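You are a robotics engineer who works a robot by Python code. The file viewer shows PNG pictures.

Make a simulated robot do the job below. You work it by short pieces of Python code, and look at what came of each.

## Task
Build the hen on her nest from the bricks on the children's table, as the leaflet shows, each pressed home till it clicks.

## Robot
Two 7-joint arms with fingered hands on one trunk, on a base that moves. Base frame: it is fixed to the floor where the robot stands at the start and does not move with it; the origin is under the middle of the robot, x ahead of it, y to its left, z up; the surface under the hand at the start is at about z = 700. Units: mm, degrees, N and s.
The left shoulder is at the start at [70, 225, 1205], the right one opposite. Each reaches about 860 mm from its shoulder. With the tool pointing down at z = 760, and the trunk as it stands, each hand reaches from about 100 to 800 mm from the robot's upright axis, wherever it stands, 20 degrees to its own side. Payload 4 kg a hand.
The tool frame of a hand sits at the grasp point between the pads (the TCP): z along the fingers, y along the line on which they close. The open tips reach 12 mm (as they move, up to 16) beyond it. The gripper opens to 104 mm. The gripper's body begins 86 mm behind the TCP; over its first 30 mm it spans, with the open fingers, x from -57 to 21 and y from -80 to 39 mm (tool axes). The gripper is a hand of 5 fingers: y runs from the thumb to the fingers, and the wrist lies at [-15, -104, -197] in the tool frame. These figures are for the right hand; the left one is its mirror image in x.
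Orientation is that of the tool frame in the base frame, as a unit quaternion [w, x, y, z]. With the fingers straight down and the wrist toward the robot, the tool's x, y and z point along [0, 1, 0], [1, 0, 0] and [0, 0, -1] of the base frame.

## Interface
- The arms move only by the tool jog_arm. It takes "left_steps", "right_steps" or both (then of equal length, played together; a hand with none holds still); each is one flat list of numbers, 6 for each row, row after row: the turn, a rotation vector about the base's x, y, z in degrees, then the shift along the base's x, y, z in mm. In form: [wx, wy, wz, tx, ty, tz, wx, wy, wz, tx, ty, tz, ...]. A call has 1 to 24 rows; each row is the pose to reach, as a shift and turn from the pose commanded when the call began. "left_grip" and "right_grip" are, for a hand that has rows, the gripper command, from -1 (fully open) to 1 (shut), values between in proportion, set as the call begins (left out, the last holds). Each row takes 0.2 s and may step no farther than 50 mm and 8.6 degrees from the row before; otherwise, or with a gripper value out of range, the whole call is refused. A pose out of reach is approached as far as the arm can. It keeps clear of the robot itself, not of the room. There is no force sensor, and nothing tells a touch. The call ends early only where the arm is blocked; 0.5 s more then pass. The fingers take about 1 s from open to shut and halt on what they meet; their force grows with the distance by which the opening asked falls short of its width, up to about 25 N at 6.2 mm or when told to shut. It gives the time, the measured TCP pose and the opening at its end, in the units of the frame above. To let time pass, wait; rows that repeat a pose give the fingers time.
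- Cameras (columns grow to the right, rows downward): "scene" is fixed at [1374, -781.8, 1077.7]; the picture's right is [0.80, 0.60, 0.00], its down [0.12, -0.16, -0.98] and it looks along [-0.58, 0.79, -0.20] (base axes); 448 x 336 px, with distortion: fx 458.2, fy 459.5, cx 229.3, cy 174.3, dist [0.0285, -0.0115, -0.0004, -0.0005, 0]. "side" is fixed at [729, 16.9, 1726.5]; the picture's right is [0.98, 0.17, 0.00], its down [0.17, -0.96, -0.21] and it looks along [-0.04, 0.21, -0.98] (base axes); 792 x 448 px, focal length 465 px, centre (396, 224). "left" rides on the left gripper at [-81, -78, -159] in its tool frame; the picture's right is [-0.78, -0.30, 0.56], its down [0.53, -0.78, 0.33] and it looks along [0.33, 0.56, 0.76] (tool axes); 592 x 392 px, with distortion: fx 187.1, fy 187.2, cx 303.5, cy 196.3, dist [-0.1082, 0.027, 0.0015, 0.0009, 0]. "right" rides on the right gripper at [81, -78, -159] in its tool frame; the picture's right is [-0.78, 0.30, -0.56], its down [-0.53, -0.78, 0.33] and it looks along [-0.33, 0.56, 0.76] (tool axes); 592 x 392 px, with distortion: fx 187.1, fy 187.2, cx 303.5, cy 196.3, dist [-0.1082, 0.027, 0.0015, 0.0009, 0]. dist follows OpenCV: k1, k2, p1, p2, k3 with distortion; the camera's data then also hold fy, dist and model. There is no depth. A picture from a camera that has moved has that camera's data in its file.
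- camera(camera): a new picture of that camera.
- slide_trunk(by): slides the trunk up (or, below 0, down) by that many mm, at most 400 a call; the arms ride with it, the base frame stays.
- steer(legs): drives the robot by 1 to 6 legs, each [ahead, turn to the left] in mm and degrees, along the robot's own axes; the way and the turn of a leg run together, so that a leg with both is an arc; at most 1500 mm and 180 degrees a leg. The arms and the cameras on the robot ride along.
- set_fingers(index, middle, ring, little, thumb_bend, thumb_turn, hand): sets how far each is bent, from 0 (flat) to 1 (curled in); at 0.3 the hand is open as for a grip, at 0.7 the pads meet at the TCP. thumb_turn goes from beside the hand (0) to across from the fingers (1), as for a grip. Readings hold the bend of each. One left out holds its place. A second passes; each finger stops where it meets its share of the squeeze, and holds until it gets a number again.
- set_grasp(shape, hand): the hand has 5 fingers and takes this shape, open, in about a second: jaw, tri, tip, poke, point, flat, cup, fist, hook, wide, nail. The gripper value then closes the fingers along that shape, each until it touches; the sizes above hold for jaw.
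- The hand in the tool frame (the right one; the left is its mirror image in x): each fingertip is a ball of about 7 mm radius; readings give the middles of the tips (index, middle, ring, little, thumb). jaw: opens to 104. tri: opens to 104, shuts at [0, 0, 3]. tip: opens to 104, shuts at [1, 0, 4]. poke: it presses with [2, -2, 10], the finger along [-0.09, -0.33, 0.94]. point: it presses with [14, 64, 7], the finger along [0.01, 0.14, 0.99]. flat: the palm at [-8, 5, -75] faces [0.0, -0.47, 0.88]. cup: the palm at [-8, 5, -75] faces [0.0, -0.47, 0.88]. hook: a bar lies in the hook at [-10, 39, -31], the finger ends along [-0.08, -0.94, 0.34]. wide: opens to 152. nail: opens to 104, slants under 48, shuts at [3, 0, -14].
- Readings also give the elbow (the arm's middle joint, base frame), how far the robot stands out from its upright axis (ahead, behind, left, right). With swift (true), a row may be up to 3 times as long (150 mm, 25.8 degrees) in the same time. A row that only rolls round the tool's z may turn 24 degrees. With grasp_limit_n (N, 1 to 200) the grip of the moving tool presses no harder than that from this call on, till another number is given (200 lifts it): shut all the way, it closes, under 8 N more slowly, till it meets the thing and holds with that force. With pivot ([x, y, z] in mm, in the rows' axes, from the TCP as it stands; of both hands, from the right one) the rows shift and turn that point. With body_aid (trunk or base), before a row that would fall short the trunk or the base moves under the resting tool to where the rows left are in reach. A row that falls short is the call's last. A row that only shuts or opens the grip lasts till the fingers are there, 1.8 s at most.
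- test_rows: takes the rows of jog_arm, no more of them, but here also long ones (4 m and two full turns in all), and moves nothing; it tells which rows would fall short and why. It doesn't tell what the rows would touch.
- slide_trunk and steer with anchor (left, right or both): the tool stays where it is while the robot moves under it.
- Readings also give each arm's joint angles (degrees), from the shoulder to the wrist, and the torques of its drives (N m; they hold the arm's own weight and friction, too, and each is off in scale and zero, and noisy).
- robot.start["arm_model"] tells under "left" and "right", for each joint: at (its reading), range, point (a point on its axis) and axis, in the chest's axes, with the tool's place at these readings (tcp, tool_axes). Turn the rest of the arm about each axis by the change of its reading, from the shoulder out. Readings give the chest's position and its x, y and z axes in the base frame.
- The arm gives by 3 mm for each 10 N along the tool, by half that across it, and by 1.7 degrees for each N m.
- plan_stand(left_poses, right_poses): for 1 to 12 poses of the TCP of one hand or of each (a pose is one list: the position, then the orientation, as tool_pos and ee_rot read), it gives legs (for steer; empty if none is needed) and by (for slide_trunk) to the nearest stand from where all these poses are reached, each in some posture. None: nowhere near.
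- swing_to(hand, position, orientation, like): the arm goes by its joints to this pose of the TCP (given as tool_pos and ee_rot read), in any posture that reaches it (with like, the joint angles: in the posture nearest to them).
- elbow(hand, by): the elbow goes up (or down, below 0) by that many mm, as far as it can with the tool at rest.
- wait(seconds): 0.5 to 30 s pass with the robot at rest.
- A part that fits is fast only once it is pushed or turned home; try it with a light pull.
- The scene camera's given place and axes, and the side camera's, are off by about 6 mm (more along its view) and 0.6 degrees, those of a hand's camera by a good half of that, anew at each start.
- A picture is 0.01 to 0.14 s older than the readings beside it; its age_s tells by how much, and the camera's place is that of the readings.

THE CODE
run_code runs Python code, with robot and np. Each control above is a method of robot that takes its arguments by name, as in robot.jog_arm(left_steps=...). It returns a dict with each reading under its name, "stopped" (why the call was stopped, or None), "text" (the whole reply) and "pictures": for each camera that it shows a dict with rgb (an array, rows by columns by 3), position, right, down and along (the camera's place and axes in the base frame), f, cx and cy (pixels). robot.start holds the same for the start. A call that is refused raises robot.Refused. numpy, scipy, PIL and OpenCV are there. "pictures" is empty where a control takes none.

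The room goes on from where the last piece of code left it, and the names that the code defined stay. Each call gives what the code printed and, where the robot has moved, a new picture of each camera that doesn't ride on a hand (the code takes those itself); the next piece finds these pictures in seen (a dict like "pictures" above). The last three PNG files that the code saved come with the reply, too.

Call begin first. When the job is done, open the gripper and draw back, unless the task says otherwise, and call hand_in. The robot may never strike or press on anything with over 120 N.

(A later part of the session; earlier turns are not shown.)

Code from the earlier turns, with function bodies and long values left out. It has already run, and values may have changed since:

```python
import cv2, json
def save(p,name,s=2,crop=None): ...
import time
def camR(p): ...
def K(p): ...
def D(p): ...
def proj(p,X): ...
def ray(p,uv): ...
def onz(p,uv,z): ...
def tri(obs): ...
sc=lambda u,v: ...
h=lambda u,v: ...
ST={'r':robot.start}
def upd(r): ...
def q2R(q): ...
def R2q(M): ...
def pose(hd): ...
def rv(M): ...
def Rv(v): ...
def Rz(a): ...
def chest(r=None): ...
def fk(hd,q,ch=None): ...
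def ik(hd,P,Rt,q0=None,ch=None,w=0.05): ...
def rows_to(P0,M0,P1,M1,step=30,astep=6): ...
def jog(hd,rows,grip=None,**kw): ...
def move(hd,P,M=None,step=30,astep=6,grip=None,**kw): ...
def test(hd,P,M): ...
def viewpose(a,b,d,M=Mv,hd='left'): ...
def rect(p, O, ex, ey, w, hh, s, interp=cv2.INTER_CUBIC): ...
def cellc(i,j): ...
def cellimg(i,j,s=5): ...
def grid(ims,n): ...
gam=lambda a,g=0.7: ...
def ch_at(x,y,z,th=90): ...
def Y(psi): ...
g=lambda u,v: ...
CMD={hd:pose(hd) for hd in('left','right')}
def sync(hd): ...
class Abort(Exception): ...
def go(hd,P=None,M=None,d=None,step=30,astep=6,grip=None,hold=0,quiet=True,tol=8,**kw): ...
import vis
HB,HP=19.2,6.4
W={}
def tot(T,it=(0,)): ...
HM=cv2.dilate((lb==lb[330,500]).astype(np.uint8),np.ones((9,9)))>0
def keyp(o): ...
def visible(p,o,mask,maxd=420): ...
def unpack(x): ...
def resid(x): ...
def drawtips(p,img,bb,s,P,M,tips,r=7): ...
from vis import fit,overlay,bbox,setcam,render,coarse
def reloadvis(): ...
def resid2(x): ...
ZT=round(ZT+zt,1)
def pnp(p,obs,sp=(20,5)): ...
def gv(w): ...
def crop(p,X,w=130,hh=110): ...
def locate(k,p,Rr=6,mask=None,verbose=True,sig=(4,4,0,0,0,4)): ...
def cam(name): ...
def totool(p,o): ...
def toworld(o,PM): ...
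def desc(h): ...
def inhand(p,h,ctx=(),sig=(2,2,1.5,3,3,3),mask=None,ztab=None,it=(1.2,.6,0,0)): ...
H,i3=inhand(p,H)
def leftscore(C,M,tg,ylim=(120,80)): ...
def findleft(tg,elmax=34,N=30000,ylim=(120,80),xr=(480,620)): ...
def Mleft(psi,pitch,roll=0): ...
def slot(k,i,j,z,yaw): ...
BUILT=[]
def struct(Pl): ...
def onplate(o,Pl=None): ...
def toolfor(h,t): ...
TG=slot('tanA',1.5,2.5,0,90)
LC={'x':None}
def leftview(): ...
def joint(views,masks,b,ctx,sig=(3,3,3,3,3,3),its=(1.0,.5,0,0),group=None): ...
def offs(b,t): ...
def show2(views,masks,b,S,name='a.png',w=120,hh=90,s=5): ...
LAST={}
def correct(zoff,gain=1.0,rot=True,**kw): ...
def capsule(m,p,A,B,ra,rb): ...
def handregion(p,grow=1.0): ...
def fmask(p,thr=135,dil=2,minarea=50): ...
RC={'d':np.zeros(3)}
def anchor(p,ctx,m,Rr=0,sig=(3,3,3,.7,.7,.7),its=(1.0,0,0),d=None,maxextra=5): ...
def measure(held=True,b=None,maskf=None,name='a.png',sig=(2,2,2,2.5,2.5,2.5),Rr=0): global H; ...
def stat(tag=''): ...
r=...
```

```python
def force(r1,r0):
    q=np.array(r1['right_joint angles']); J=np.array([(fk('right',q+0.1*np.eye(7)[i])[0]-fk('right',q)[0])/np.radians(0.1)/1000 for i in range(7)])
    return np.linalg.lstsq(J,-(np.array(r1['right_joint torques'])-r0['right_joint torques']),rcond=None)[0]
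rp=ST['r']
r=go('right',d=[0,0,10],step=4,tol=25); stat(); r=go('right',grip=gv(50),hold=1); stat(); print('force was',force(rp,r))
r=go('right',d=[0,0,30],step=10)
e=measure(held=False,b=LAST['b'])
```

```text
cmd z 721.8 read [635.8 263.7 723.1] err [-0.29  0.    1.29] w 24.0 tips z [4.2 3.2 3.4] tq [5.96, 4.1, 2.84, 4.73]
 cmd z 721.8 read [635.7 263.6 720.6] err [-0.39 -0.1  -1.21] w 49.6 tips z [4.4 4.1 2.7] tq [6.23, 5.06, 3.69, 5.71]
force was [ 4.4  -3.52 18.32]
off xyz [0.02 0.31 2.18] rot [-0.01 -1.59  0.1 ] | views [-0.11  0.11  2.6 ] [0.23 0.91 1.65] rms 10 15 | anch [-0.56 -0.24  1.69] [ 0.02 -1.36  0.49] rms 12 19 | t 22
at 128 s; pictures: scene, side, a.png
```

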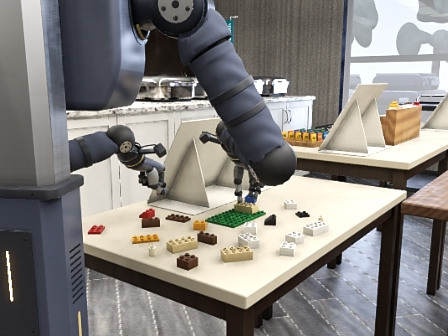

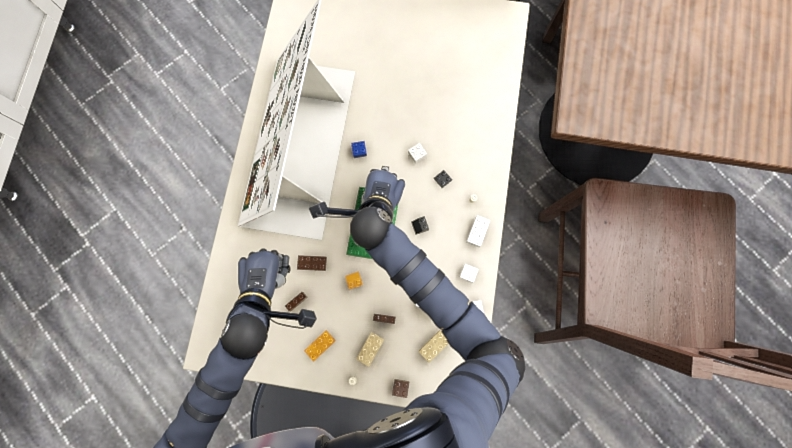

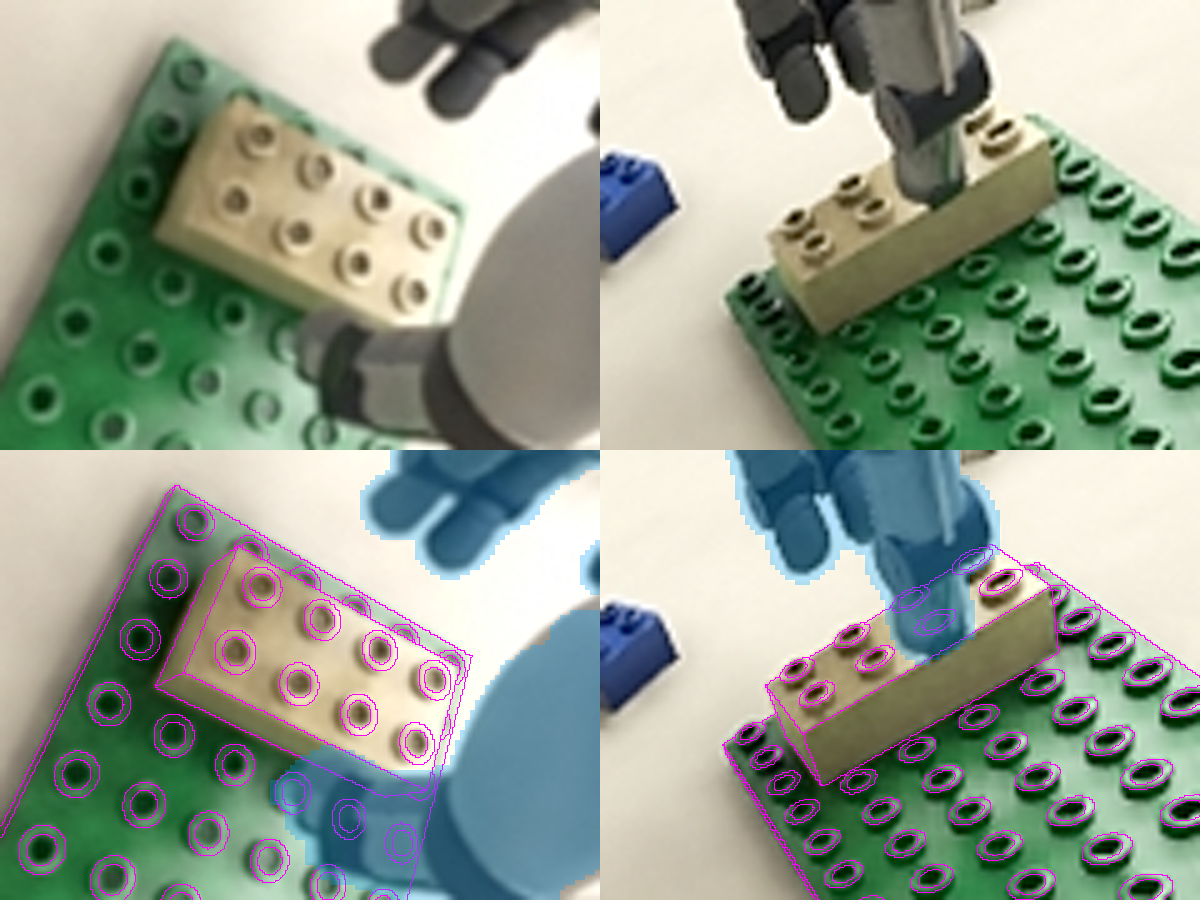

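```python
r=go('right',d=[0,0,15])
r=upd(robot.set_grasp(shape='poke',hand='right')); print(r['right_fingertips'],r['right_bend'])
t=onplate(TG); tip=np.array([2,-2,10.]); M=Y(90.4); top=t.P+[0,0,19.2]-RC['d']*0+0
Pp=top-M@tip
r0=go('right',Pp+[0,0,9],M,step=10); stat('free'); print(r0['right_fingertips'][0])
ims=[cam('left')['rgb'][10:110,370:470]]
for dz in [3,-2,-7,-12,-17,-22]:
    r=go('right',Pp+[0,0,dz],M,step=3,tol=35); p_,m_=pose('right'); tp=p_+m_@np.array(r['right_fingertips'][0])
    F=force(r,r0); print(dz,'tip-top',tp-top-[0,0,7],'tool err',p_-CMD['right'][0],'F',F,r['right_fingertips'][0])
    if dz in(-12,-22): ims.append(cam('left')['rgb'][10:110,370:470])
    if F[2]>45 or np.linalg.norm((tp-top)[:2])>6: break
save(np.hstack(ims),'b.png',5)
```

```text
[[2.1, 4.1, 3.6], [-8.6, -3.2, -44.1], [-25.1, -6.7, -49.3], [-38.6, -8.0, -57.0], [10.4, 0.4, -39.2]] [0.7, 0.91, 0.92, 0.93, 1.0, 0.96]
free cmd z 742.5 read [638.3 264.  742.1] err [ 0.63 -0.19 -0.39] w 0.3 tips z [  3.7 -46.8 -41.4] tq [6.64, 5.12, 3.61, 5.95]
[2.1, 1.2, 3.7]
3 tip-top [-0.09  1.75  7.9 ] tool err [-0.27  1.21  4.81] F [0.98 1.34 8.82] [1.8, -1.5, 2.9]
-2 tip-top [1.01 3.24 6.61] tool err [0.63 1.61 7.51] F [ 3.15 -0.69 14.83] [1.6, -0.4, 1.9]
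-7 tip-top [-1.69  2.44  4.  ] tool err [-0.67  2.61 10.11] F [ 3.04  0.77 16.55] [3.0, -2.2, 2.1]
-12 tip-top [-0.2   2.06  3.18] tool err [ 0.43  2.81 14.01] F [ 4.26  1.08 23.33] [2.6, -2.8, 1.8]
-17 tip-top [0.1  0.76 2.87] tool err [ 0.73  1.51 18.71] F [ 4.53 -0.56 30.37] [2.6, -2.8, 1.8]
-22 tip-top [-0.79  0.95  2.93] tool err [ 0.13  3.11 22.81] F [ 6.85 -3.49 38.87] [2.9, -4.2, 0.8]
at 136 s; pictures: scene, side, b.png
```

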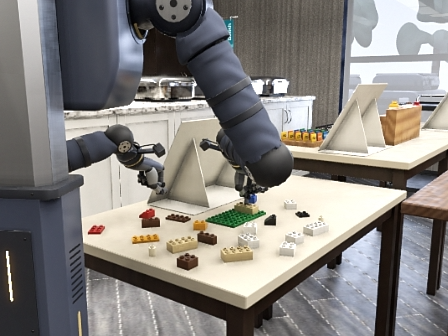

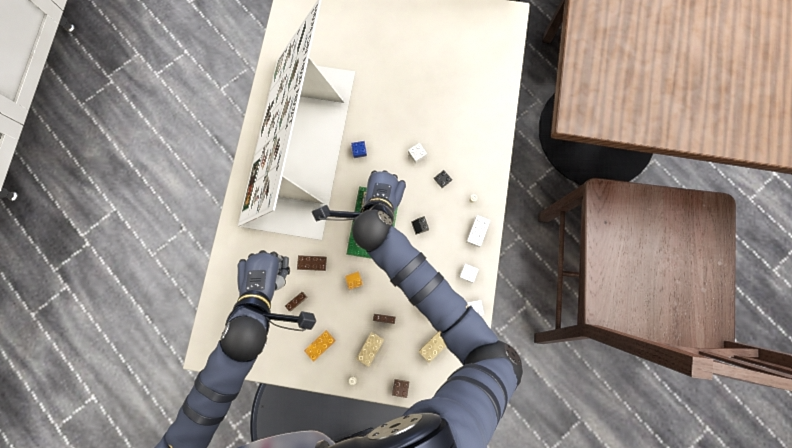

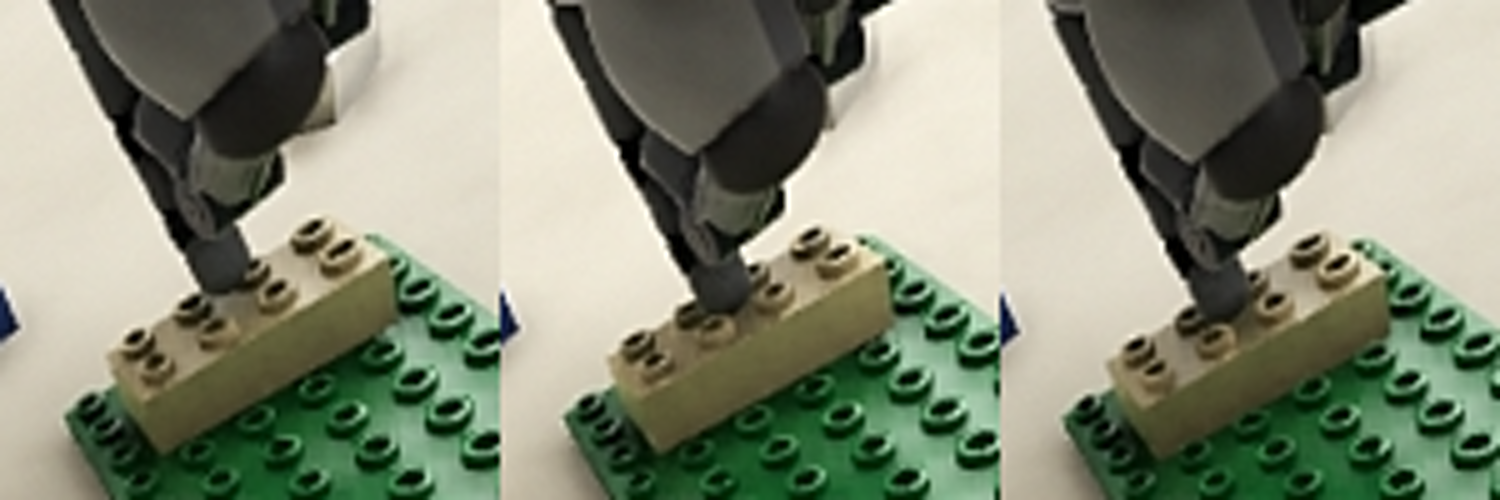

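```python
r=go('right',Pp+[0,0,10],M,step=8,tol=35); r=go('right',Pp+[10,10,45],M); stat()
e=measure(held=False,b=LAST['b'].at(P=onplate(TG).P+[0,0,1],R=onplate(TG).R))
```

```text
cmd z 778.5 read [648.  274.5 779.1] err [0.33 0.31 0.61] w 0.3 tips z [  2.9 -46.8 -40.6] tq [7.18, 5.67, 3.49, 5.24]
off xyz [0.81 1.53 1.77] rot [ 0.58 -0.11 -1.08] | views [1.04 1.52 1.54] [0.6  1.7  1.71] rms 28 34 | anch [-0.02  3.03  5.34] [ 1.66  1.8  -1.2 ] rms 19 34 | t 25
at 138 s; pictures: scene, side, a.png
```

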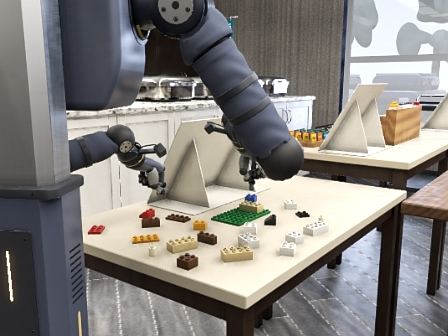

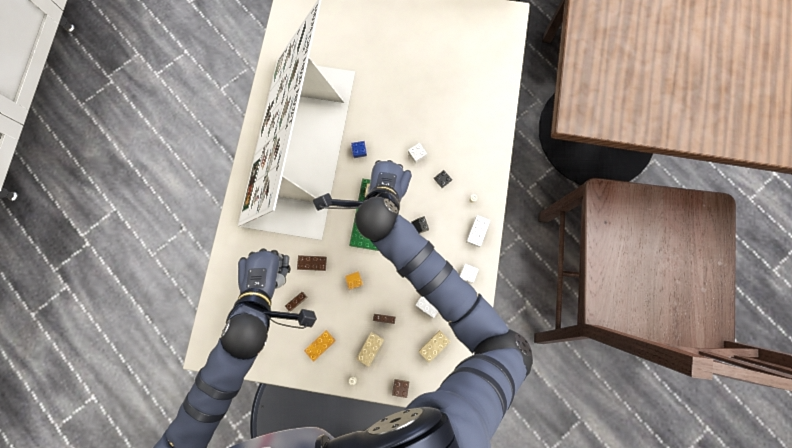

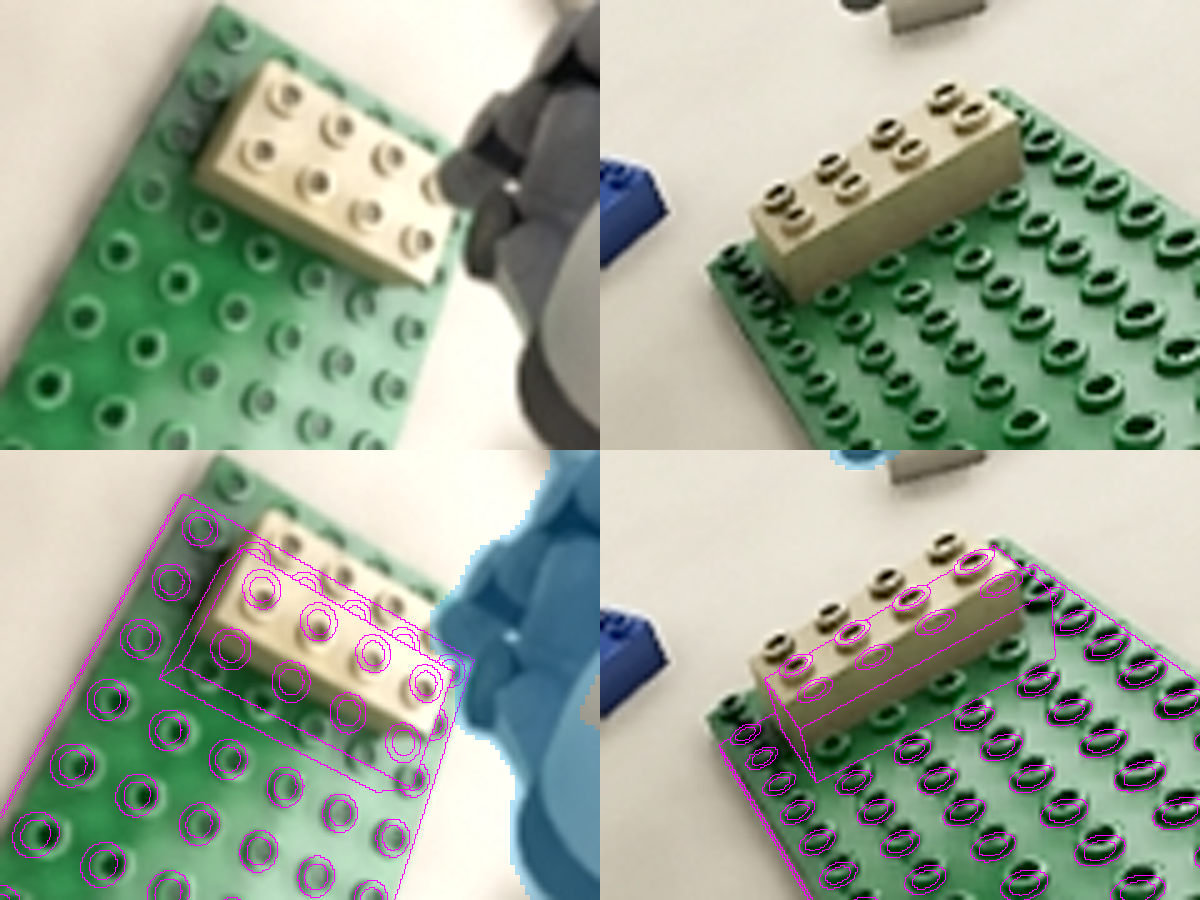

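```python
def green(p):
    a=p['rgb'].astype(np.int16); return (a[...,1]-a[...,0]>12)&(a[...,1]-a[...,2]>8)
def findplate(p,extra=(),span=30,m=None):
    g_=green(p); m=fmask(p) if m is None else m; Pl=W['plate']
    u,v=np.meshgrid(np.arange(-130,130.1,2),np.arange(-100,100.1,2)); X=Pl.w(np.c_[u.ravel(),v.ravel(),np.full(u.size,HP+1)])
    uv=np.round(vis.proj(p,X)).astype(int); ins=(uv[:,0]>=0)&(uv[:,0]<592)&(uv[:,1]>=0)&(uv[:,1]<392); uv[~ins]=0
    a=p['rgb'][uv[:,1],uv[:,0]].astype(int); G_=g_[uv[:,1],uv[:,0]]&ins; tab=ins&~G_&~m[uv[:,1],uv[:,0]]&(a.min(1)>140)&(a.max(1)-a.min(1)<32)
    val=G_*1.0-tab*0.7; best=(-1e9,)
    for an in np.arange(-16,16.1,1):
        c,s=np.cos(np.radians(an)),np.sin(np.radians(an)); a_=c*u.ravel()+s*v.ravel(); b_=-s*u.ravel()+c*v.ravel()
        Hh,_,_=np.histogram2d(a_,b_,bins=[np.arange(-170,171,1.),np.arange(-170,171,1.)],weights=val)
        Sm=cv2.boxFilter(Hh,-1,(96,160),normalize=False)[170-span:171+span,170-span:171+span]; i,j=np.unravel_index(Sm.argmax(),Sm.shape)
        if Sm[i,j]>best[0]: best=(Sm[i,j],an,i-span,j-span)
    _,an,a_,b_=best; R_=Pl.R@Rz(an); return Pl.at(P=Pl.P+R_@[a_,b_,0],R=R_)
def relocate(p,extra=(),span=30,glob=True):
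    m=fmask(p); old=W['plate']; Pl=findplate(p,span=span,m=m) if glob else old
    f=fit(p,struct(Pl)+[onplate(o,Pl) for o in extra],sig=(3,3,2,0,0,2),mask=m,iters=(2,1.5,1,.5,0),ztab=ZT,c=Pl.P)
    W['plate']=f['objs'][0]; RC['d']=np.zeros(3); LC['x']=None
    print('plate',W['plate'],'moved',W['plate'].P-old.P,'coarse err',f['x'],'rms %.1f'%f['rms'])
    return np.hstack(overlay(p,f['objs'],bbox(p,f['objs'],10),3,mask=m))
PL0=W['plate']
p=cam('right'); save(relocate(p,[TG]),'b.png',1)
e=measure(held=False,b=onplate(TG))
```

```text
plate plate P=[638.86 234.03 699.76] yaw=-89.80 tilt=[0. 0.] moved [ 2.79 19.86  1.87] coarse err [-0.06  0.83  1.87  0.    0.   -0.26] rms 8.9
off xyz [-0.05  0.1   0.05] rot [ 0.52 -0.11  0.03] | views [-0.27 -0.12  0.75] [ 0.02  0.2  -0.08] rms 10 15 | anch [ 0.01  0.01 -0.  ] [ 1.06 -5.32 -1.  ] rms 9 19 | t 15
at 138 s; pictures: b.png, a.png
```

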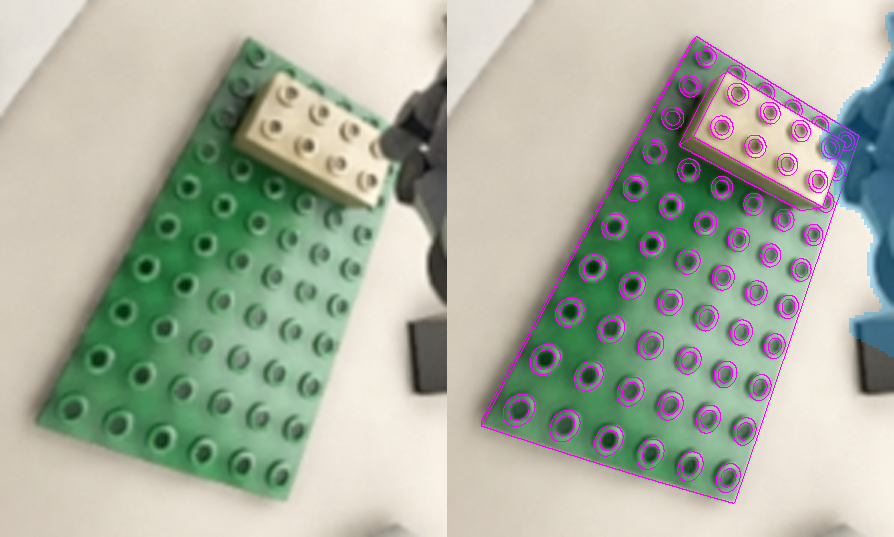

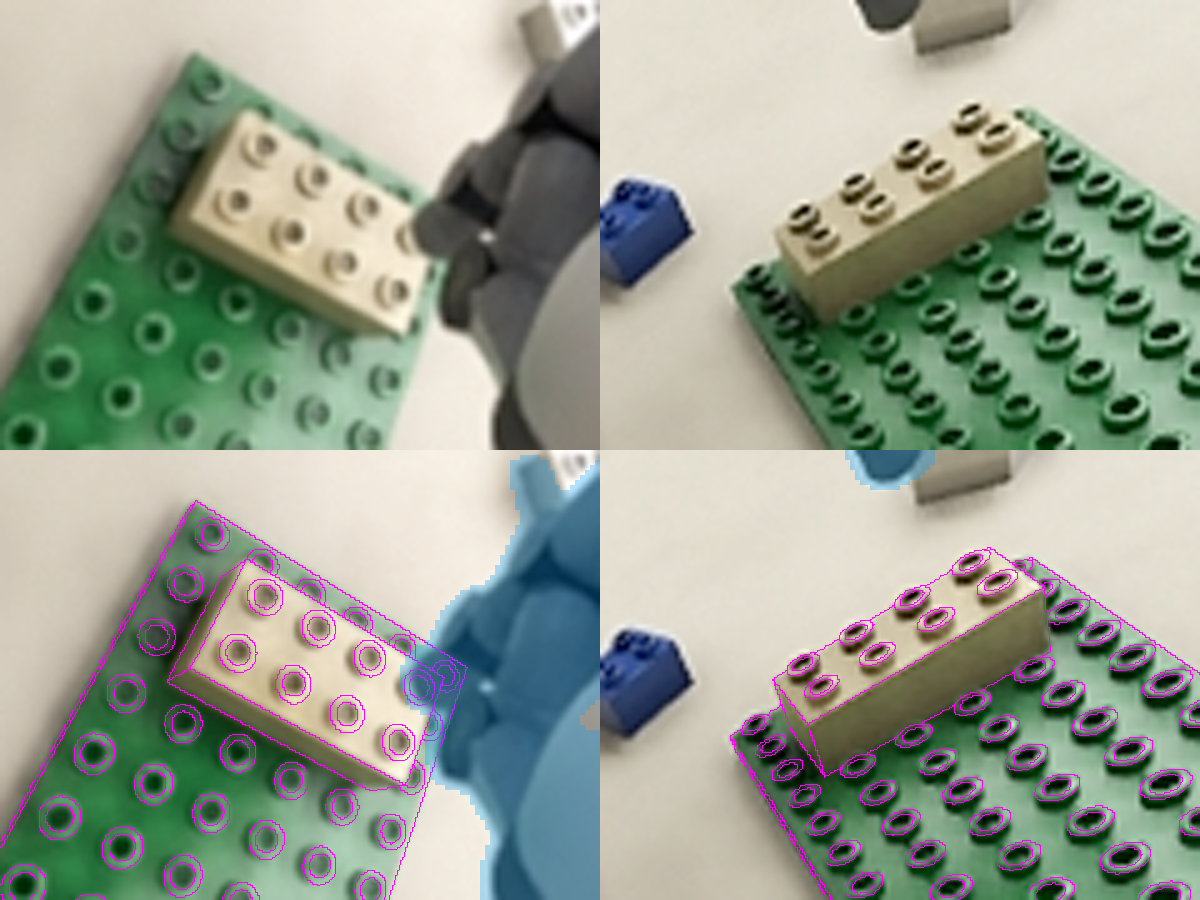

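```python
BUILT.append(TG); DONE=['tanA']; ZT=699.7
for k in W: W[k]=W[k].at(P=np.r_[W[k].P[:2],ZT])
def testpath(hd,wps):
    P0,M0=CMD[hd]; rows=[]; Pp_,Mp_=P0,M0
    for P,M in wps:
        w=rv(M@Mp_.T); n=int(max(1,np.ceil(np.linalg.norm(w)/40)))
        for k in range(1,n+1): rows+=list(np.r_[rv(Rv(w*k/n)@Mp_@M0.T),Pp_+(np.array(P)-Pp_)*k/n-P0])
        Pp_,Mp_=np.array(P,float),M
    return [l for l in robot.test_rows(**{hd+'_steps':[float(x) for x in rows]})['text'].split('\n') if 'fingertips' not in l]
for k in ['tanB','tanC']:
    o=W[k]
    for psi in [o.yaw(),o.yaw()+180]:
        print(k,psi,testpath('right',[([760,120,800],Y(150)),(o.P+[0,0,80],Y(psi)),(o.P+[0,0,17],Y(psi))]))
        q,e=ik('right',o.P+[0,0,17],Y(psi)); print(q.round(0),round(e,1),fk('right',q)[2][3].round(0))
```

```text
tanB 53.479576459032494 ['right hand would fall short: row 4, 5 (row 4: joint 4 at its end (1 is at the shoulder); short by 18.0 mm and 11.0 degrees; another posture of the arm reaches the last pose; with body_aid the robot looks for a place from which the rows are in reach)']
[-59.  19.  -9. 133. -37. -74.  99.] 0.1 [ 989. -305. 1028.]
tanB 233.4795764590325 ['every row is in reach']
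[ -47.   43.   12.  117.   76.  -82. -111.] 0.3 [1046. -162. 1028.]
tanC 70.77663265553022 ['right hand would fall short: row 3, 4 (row 3: joint 4 at its end (1 is at the shoulder); short by 15.0 mm and 6.0 degrees; another posture of the arm reaches the last pose; with body_aid the robot looks for a place from which the rows are in reach)']
[-38.  23. -42. 129. -47. -90.  97.] 0.1 [ 961. -230.  954.]
tanC 250.77663265553022 ['every row is in reach']
[-10.  50. -36. 121.  69. -78. -91.] 0.2 [993. -32. 986.]
at 138 s; pictures: scene, side
```

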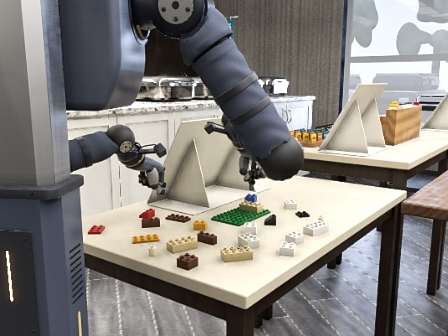

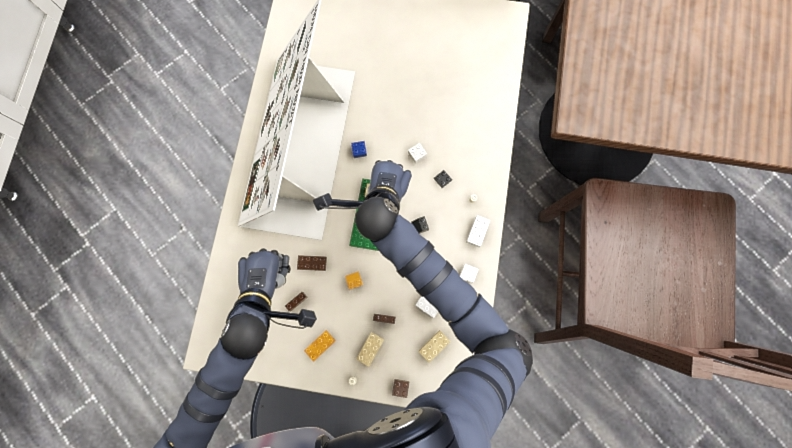

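```python
def curpsi():
    y=CMD['right'][1][:,1]; a=np.degrees(np.arctan2(y[1],y[0])); return a if a>-30 else a+360
SHAPE={'s':'poke'}
def shape(s):
    if SHAPE['s']!=s: upd(robot.set_grasp(shape=s,hand='right')); SHAPE['s']=s
def travel(P,M,zsafe=None,grip=None):
    P=np.array(P,float); P0=CMD['right'][0]; zs=max(zsafe or 790,P[2])
    if P0[2]<zs-1: go('right',[P0[0],P0[1],zs],step=25)
    go('right',[P[0],P[1],zs],M,grip=grip,step=35,astep=7)
    if zs>P[2]: go('right',P,M,step=20)
def alignpsi(o,psi,mod=90):
    return psi+((o.yaw()-psi+mod/2)%mod-mod/2) if o.kind!='round' else psi
def gtarget(o,psi,zg,toff): M=Y(alignpsi(o,psi)); return o.P+[0,0,zg]-M@np.array([toff[0],toff[1],0.]),M
def hover(k,psi,shp='tri',w=50,zsafe=None,toff=(0,-1),zg=18,Rr=8,maskf=None):
    P,M=gtarget(W[k],psi,55,toff); P0=CMD['right'][0]
    if P0[2]<(zsafe or 790)-1: go('right',[P0[0],P0[1],zsafe or 790],step=25)
    shape(shp); travel(P,M,zsafe,grip=gv(w)); ims=[]
    p=cam('right'); ims.append(locate(k,p,Rr=Rr,mask=maskf(p) if maskf else None))
    P,M=gtarget(W[k],psi,40,toff); go('right',P-(p['tool'][0]-CMD['right'][0])*[1,1,0],M,step=15)
    p=cam('right'); ims.append(locate(k,p,Rr=3,mask=maskf(p) if maskf else None)); print(desc(totool(p,W[k])),ST['r']['right_joint angles'])
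    PK.update(k=k,psi=psi,toff=toff,zg=zg,bias=p['tool'][0]-CMD['right'][0],maskf=maskf); save(np.hstack(ims),'a.png',1)
PK={}
def grab(force_n=20,lift=22,name='a.png'):
    global H
    k=PK['k']; mf=PK['maskf'] or fmask; P,M=gtarget(W[k],PK['psi'],PK['zg'],PK['toff']); r=go('right',P-PK['bias'],M,step=8)
    p=cam('right'); old=W[k]; i1=locate(k,p,Rr=0,mask=mf(p)); H=totool(p,W[k]); print('before',desc(H))
    if np.linalg.norm(W[k].P-old.P)>3: save(i1,name,1); raise Abort('brick not where expected')
    r=go('right',grip=1,grasp_limit_n=force_n,hold=1); r=go('right',d=[0,0,lift],step=7); t=np.array(r['right_fingertips']); print('w',r['right_width'],t[0],t[1],t[4])
    H=H.at(P=[H.P[0],-1.5,H.P[2]-0.7]); p=cam('right'); H,i2=inhand(p,H,mask=mf(p),sig=(2,2,0.8,2.5,2.5,2.5)); save(np.hstack([i1,i2]),name,1)
travel([760,120,800],Y(150)); hover('tanB',233,w=80)
```

```text
locate tanB P=[814.72 -27.08 699.7 ] yaw=53.45 tilt=[0. 0.] moved [-1.81  1.41  0.  ] -0.03 rms 7.3
locate tanB P=[815.5  -26.75 699.7 ] yaw=53.50 tilt=[0. 0.] moved [0.78 0.33 0.  ] 0.05 rms 7.1
inhand P=[ 0.19 -0.54 39.85] yaw=-89.92 tilt(tool x,y)=[-0.13  0.13] [-49.8, 46.4, 13.8, 121.1, 79.2, -81.1, -108.4]
at 147 s; pictures: scene, side, a.png
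```

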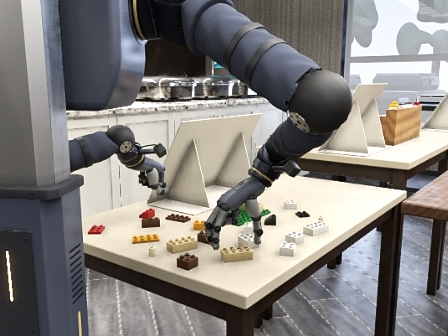

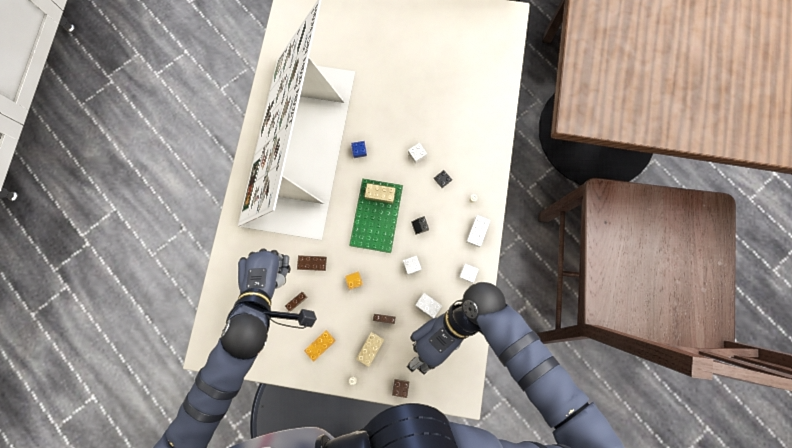

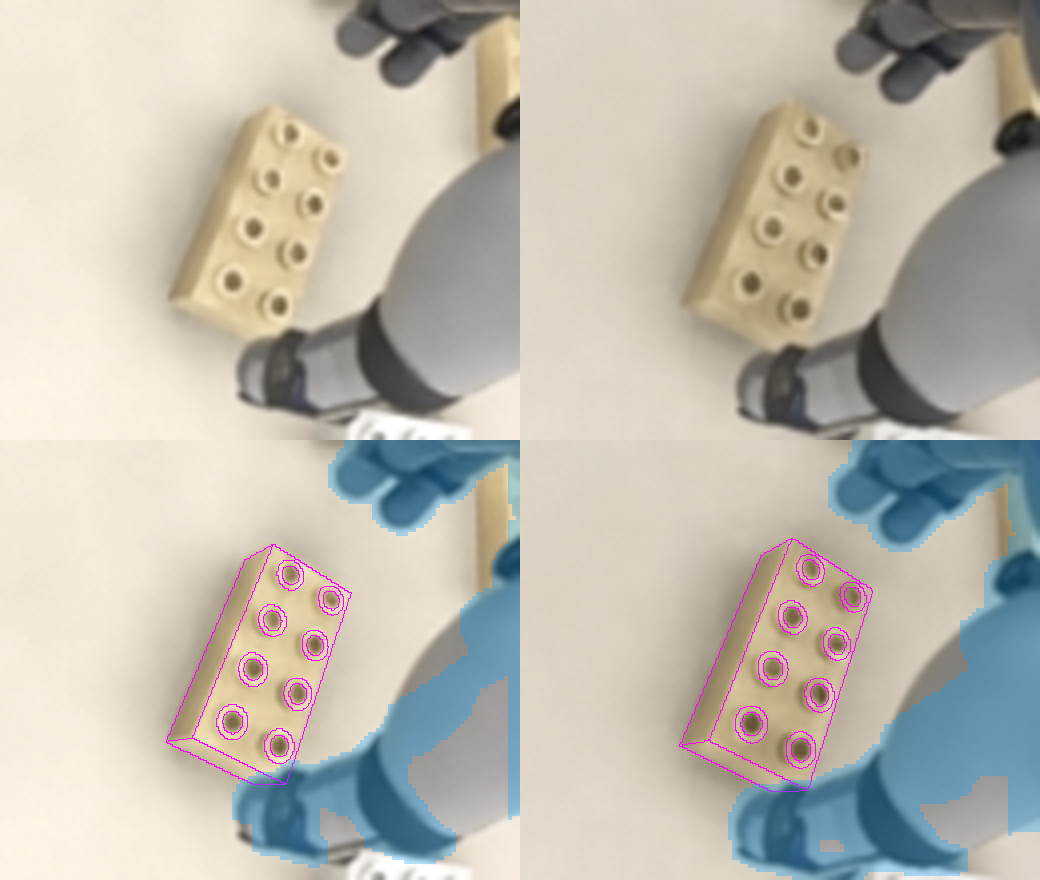

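```python
OPT={'blue':True}
def fmask(p,thr=135,dil=2,minarea=50):
    a=cv2.GaussianBlur(p['rgb'].astype(np.float32),(0,0),0.6); mx=a.max(2); mn=a.min(2); reg=handregion(p)
    m=(mx<thr)&(mx-mn<0.22*mx+7)
    if OPT['blue']: m|=(mx<205)&(a[...,0]-a[...,2]<9)&(abs(a[...,1]-a[...,0])<8)
    m=cv2.morphologyEx((m&reg).astype(np.uint8),cv2.MORPH_OPEN,np.ones((3,3)))
    n,lb,st,_=cv2.connectedComponentsWithStats(m); m=np.isin(lb,[i for i in range(1,n) if st[i,4]>=minarea]).astype(np.uint8)
    m=cv2.morphologyEx(m,cv2.MORPH_CLOSE,np.ones((5,5)))
    m=cv2.dilate(m,cv2.getStructuringElement(cv2.MORPH_ELLIPSE,(2*dil+1,2*dil+1)))>0; m[:4]=True
    if p['name']=='right': m[:,345:]|=HM[:,345:]
    return m
def settarget(k,i,j,z,yaws,psi):
    global TG
    c=[(abs(rv(toolfor(H,onplate(slot(k,i,j,z,y)))[1]@Y(psi).T)).max(),y) for y in yaws]; TG=slot(k,i,j,z,min(c)[1]); print('target',TG,min(c))
    assert min(c)[0]<12
def carry(zoff=22,zsafe=None,via=None):
    P,M=toolfor(H,onplate(TG)); P=P+RC['d']; zs=zsafe or max(790,P[2]+45)
    if via is not None: travel(np.r_[via[0],zs],Y(via[1]),zs)
    travel(P+[0,0,zoff],M,zs); print(ST['r']['right_joint angles'],ST['r']['right_elbow'])
grab(name='b.png')
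settarget('tanB',3.5,2.5,0,[90,270],180); carry(via=((760,120),200)); e=measure(Rr=4)
```

```text
locate tanB P=[814.64 -27.59 699.7 ] yaw=53.51 tilt=[0. 0.] moved [-0.85 -0.84  0.  ] 0.01 rms 7.9
before inhand P=[ 0.19 -1.47 18.33] yaw=-89.92 tilt(tool x,y)=[-0.1  0.2]
w 55.3 [ 9.  32.9  4.3] [-8.  32.4  4.3] [  1.5 -39.3   3. ]
inhand P=[ 1.31 -3.02 17.63] yaw=-89.99 tilt(tool x,y)=[-0.61  0.34] rms 7.9 sd [0.23 0.1  0.27 0.36 0.34 0.18]
target tanB P=[-16.    0.    6.4] yaw=90.00 tilt=[0. 0.] (np.float64(0.6048845827531519), 90)
[6.5, 38.5, -8.6, 90.5, 70.1, -69.5, -59.0] [919.9, 10.0, 949.8]
off xyz [-0.72  1.18 21.  ] rot [1.05 0.34 0.14] | views [-0.27  0.5  22.04] [-0.6   1.69 20.79] rms 10 17 | anch [ 0.33 -0.45 -0.07] [0.25 0.01 0.23] rms 7 17 | t 20
    inhand P=[ 0.39 -2.49 18.87] yaw=-89.95 tilt(tool x,y)=[0.18 0.36] read-cmd [ 0.01 -0.75  0.35] w 55.2
at 156 s; pictures: scene, side, b.png, a.png
```

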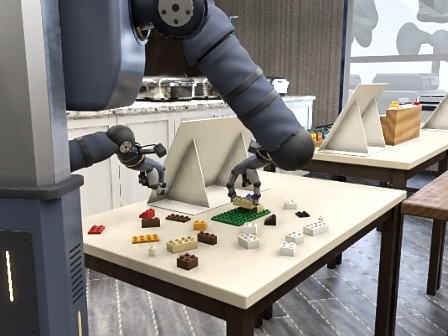

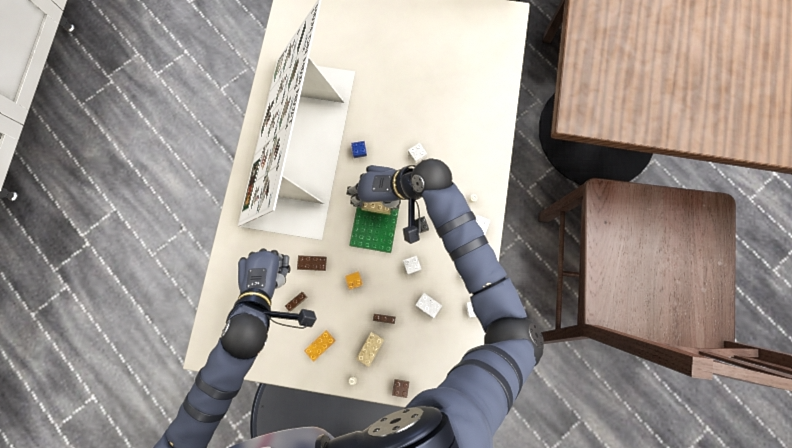

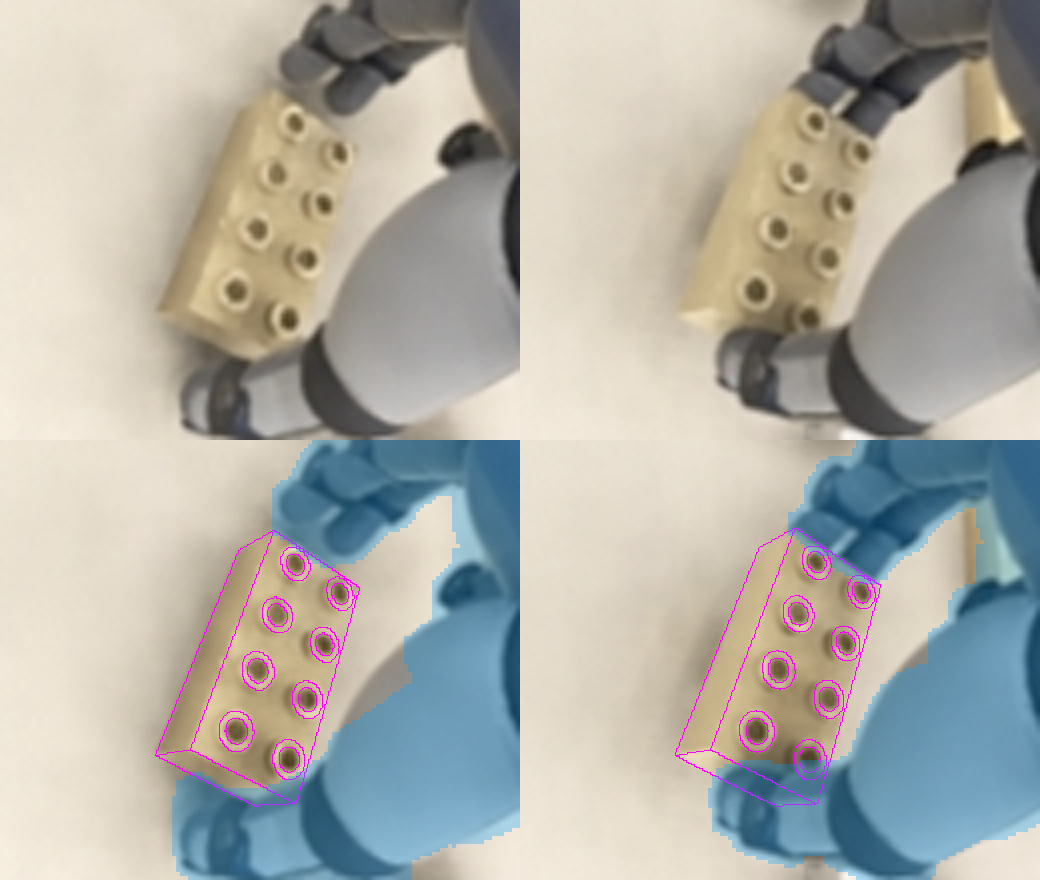

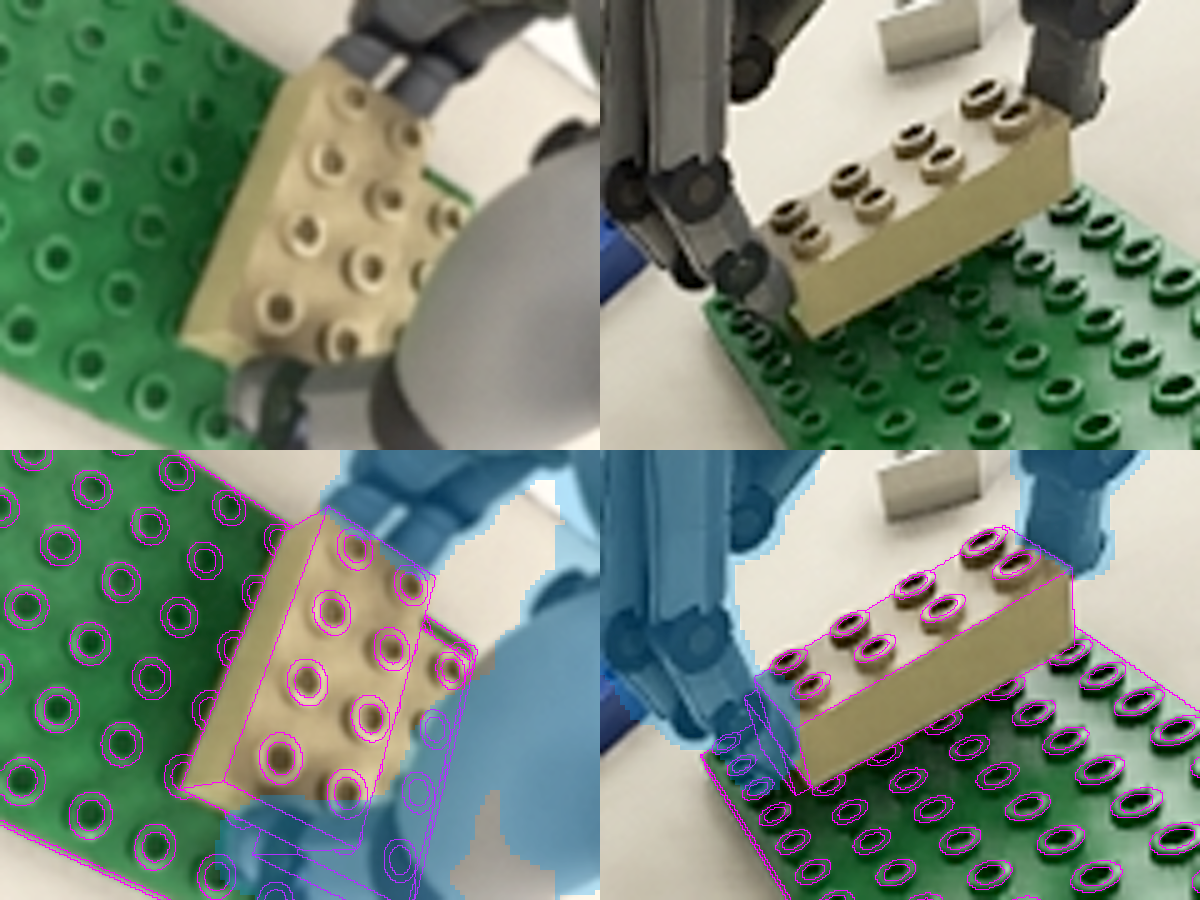

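```python
def correct(zoff,gain=1.0,rot=True,side=(0,0),rgain=0.7,**kw):
    b=LAST['b']; t=onplate(TG); P,M=CMD['right']; Mx=Rv(rgain*rv(t.R@b.R.T)) if rot else np.eye(3)
    Pt,_=LAST['views'][0]['tool']; lever=Pt-b.P; d=(t.P+[side[0],side[1],zoff]-b.P)*[gain,gain,1]+Mx@lever-lever
    return go('right',P+d,Mx@M,step=8,**kw)
def align(z=5.5,n=3,tol=0.4,**kw):
    for i in range(n):
        e=LAST['e']; correct(z,gain=1.0 if np.abs(e[:2]).max()>1.2 else 0.8,rot=np.abs(e[3:]).max()>0.6); e=measure(**kw)
        if np.abs(e[:2]).max()<tol and np.abs(e[3:5]).max()<1.3 and abs(e[5])<0.7: return True
    return False
r=correct(21,side=(0,-2.5)); r=go('right',d=[0,0,-14],step=5); e=measure(name=None)
print(align())
```

```text
off xyz [ 0.3  -2.7   7.92] rot [ 0.56 -0.37 -0.28] | views [ 0.48 -3.3   8.88] [ 0.35 -2.76  7.97] rms 10 18 | anch [ 0.8   0.5  -1.43] [-0.08  0.02  0.2 ] rms 7 16 | t 16
    inhand P=[ 0.43 -2.66 18.84] yaw=-90.00 tilt(tool x,y)=[0.33 0.49] read-cmd [ 1.16  0.78 -0.64] w 55.2
off xyz [ 0.23 -0.11  5.34] rot [ 0.45 -0.32 -0.3 ] | views [ 0.44 -0.71  6.33] [ 0.32 -0.09  5.31] rms 9 18 | anch [-0.3  -0.74 -1.62] [-0.02 -0.05  0.06] rms 7 17 | t 12
    inhand P=[ 0.46 -2.66 18.79] yaw=-89.98 tilt(tool x,y)=[0.26 0.39] read-cmd [ 0.26 -1.22 -1.12] w 55.2
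True
at 158 s; pictures: scene, side, a.png
```

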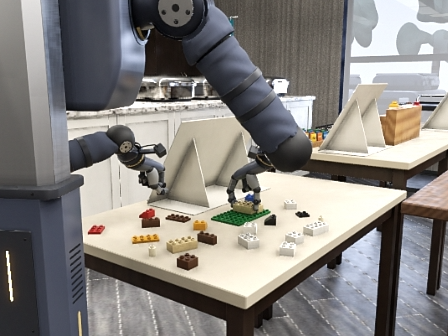

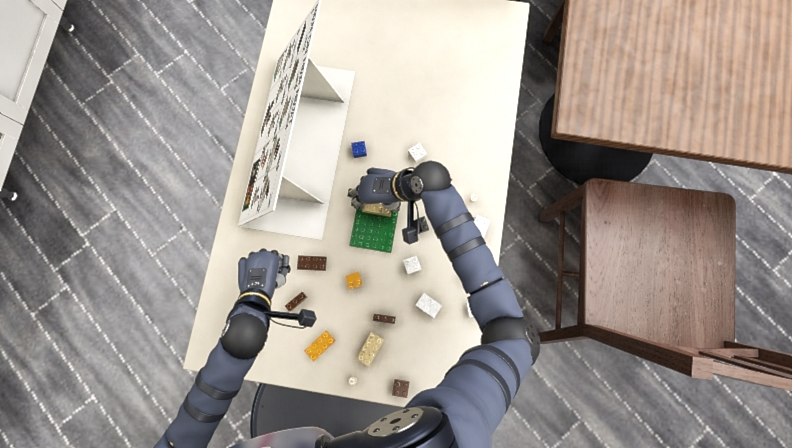

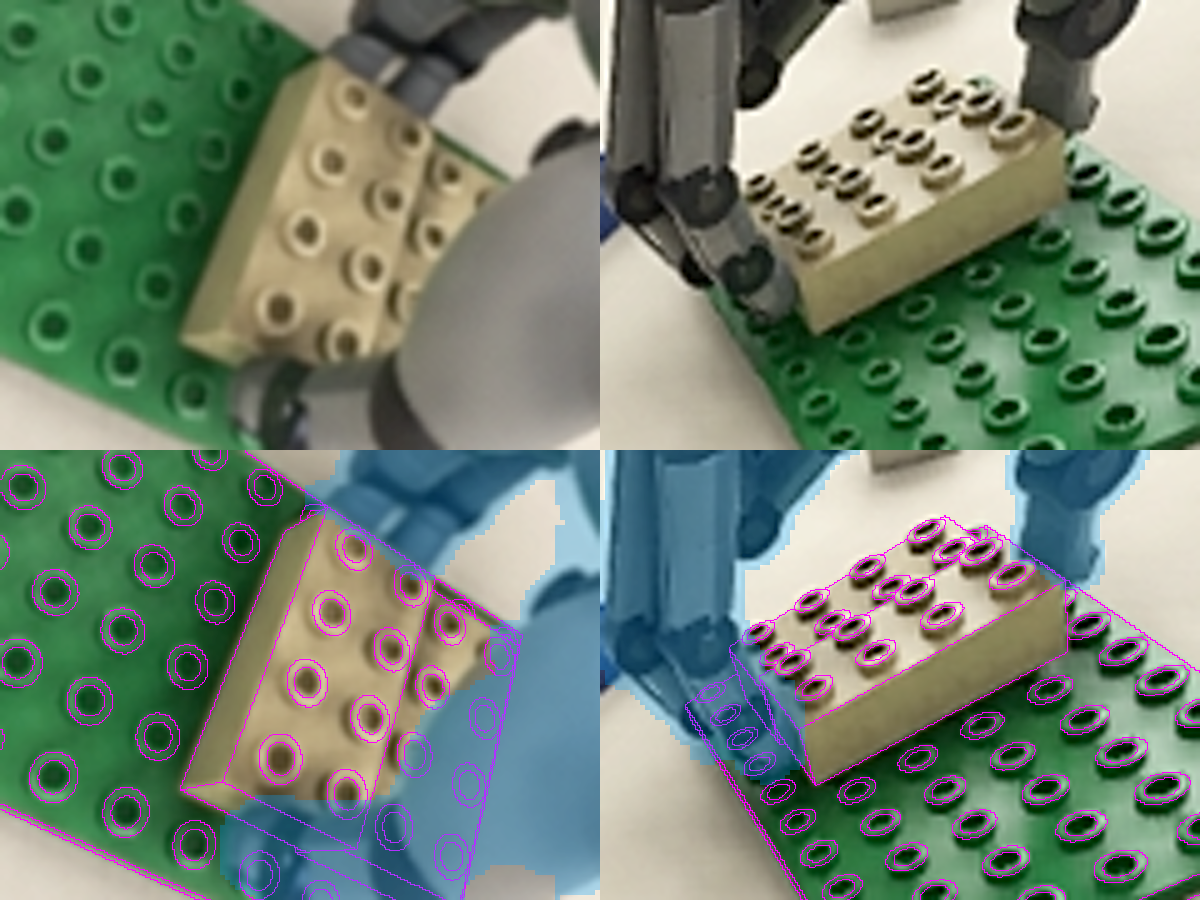

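```python
def seat(depth=9,**kw):
    # depth: commanded mm below home
    r0=ST['r']; z=LAST['e'][2]
    go('right',d=[0,0,-(z-2)],step=1.5,tol=25); r=go('right',d=[0,0,-(2+depth)],step=2,tol=25); print('seat F',force(r,r0),'err',pose('right')[0]-CMD['right'][0])
    up=pose('right')[0][2]-CMD['right'][0][2]-1.5
    r=go('right',d=[0,0,up],step=2.5,tol=25); return measure(**kw)
def release(w,lift=30,**kw):
    w0=ST['r']['right_width']; go('right',grip=gv(min(w,w0+12)),hold=1)
    if w>w0+14: go('right',grip=gv(w))
    go('right',d=[0,0,lift],step=6); return measure(held=False,b=LAST['b'],**kw)
e=seat(name=None)
if np.abs(e[:2]).max()<0.8 and e[2]<3.6: e=release(76)
```

```text
seat F [-0.22 -1.11 13.33] err [-0.94  0.98  7.82]
off xyz [-0.17  0.06  0.14] rot [-0.07  0.13  0.1 ] | views [-0.02 -0.32  0.7 ] [-0.08 -0.02  0.14] rms 9 17 | anch [ 0.08 -0.27 -0.82] [ 0.35  0.01 -0.72] rms 7 18 | t 14
    inhand P=[ 0.75 -3.42 18.3 ] yaw=-89.30 tilt(tool x,y)=[-0.41  0.09] read-cmd [-1.34  0.28  2.3 ] w 54.2
off xyz [-0.07  0.05  0.25] rot [ 0.18  0.3  -0.  ] | views [ 0.07 -0.36  0.86] [-0.11 -0.21  0.5 ] rms 8 17 | anch [ 1.14 -0.06 -0.82] [ 0.29 -0.25  0.61] rms 8 19 | t 17
at 165 s; pictures: scene, side, a.png
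```

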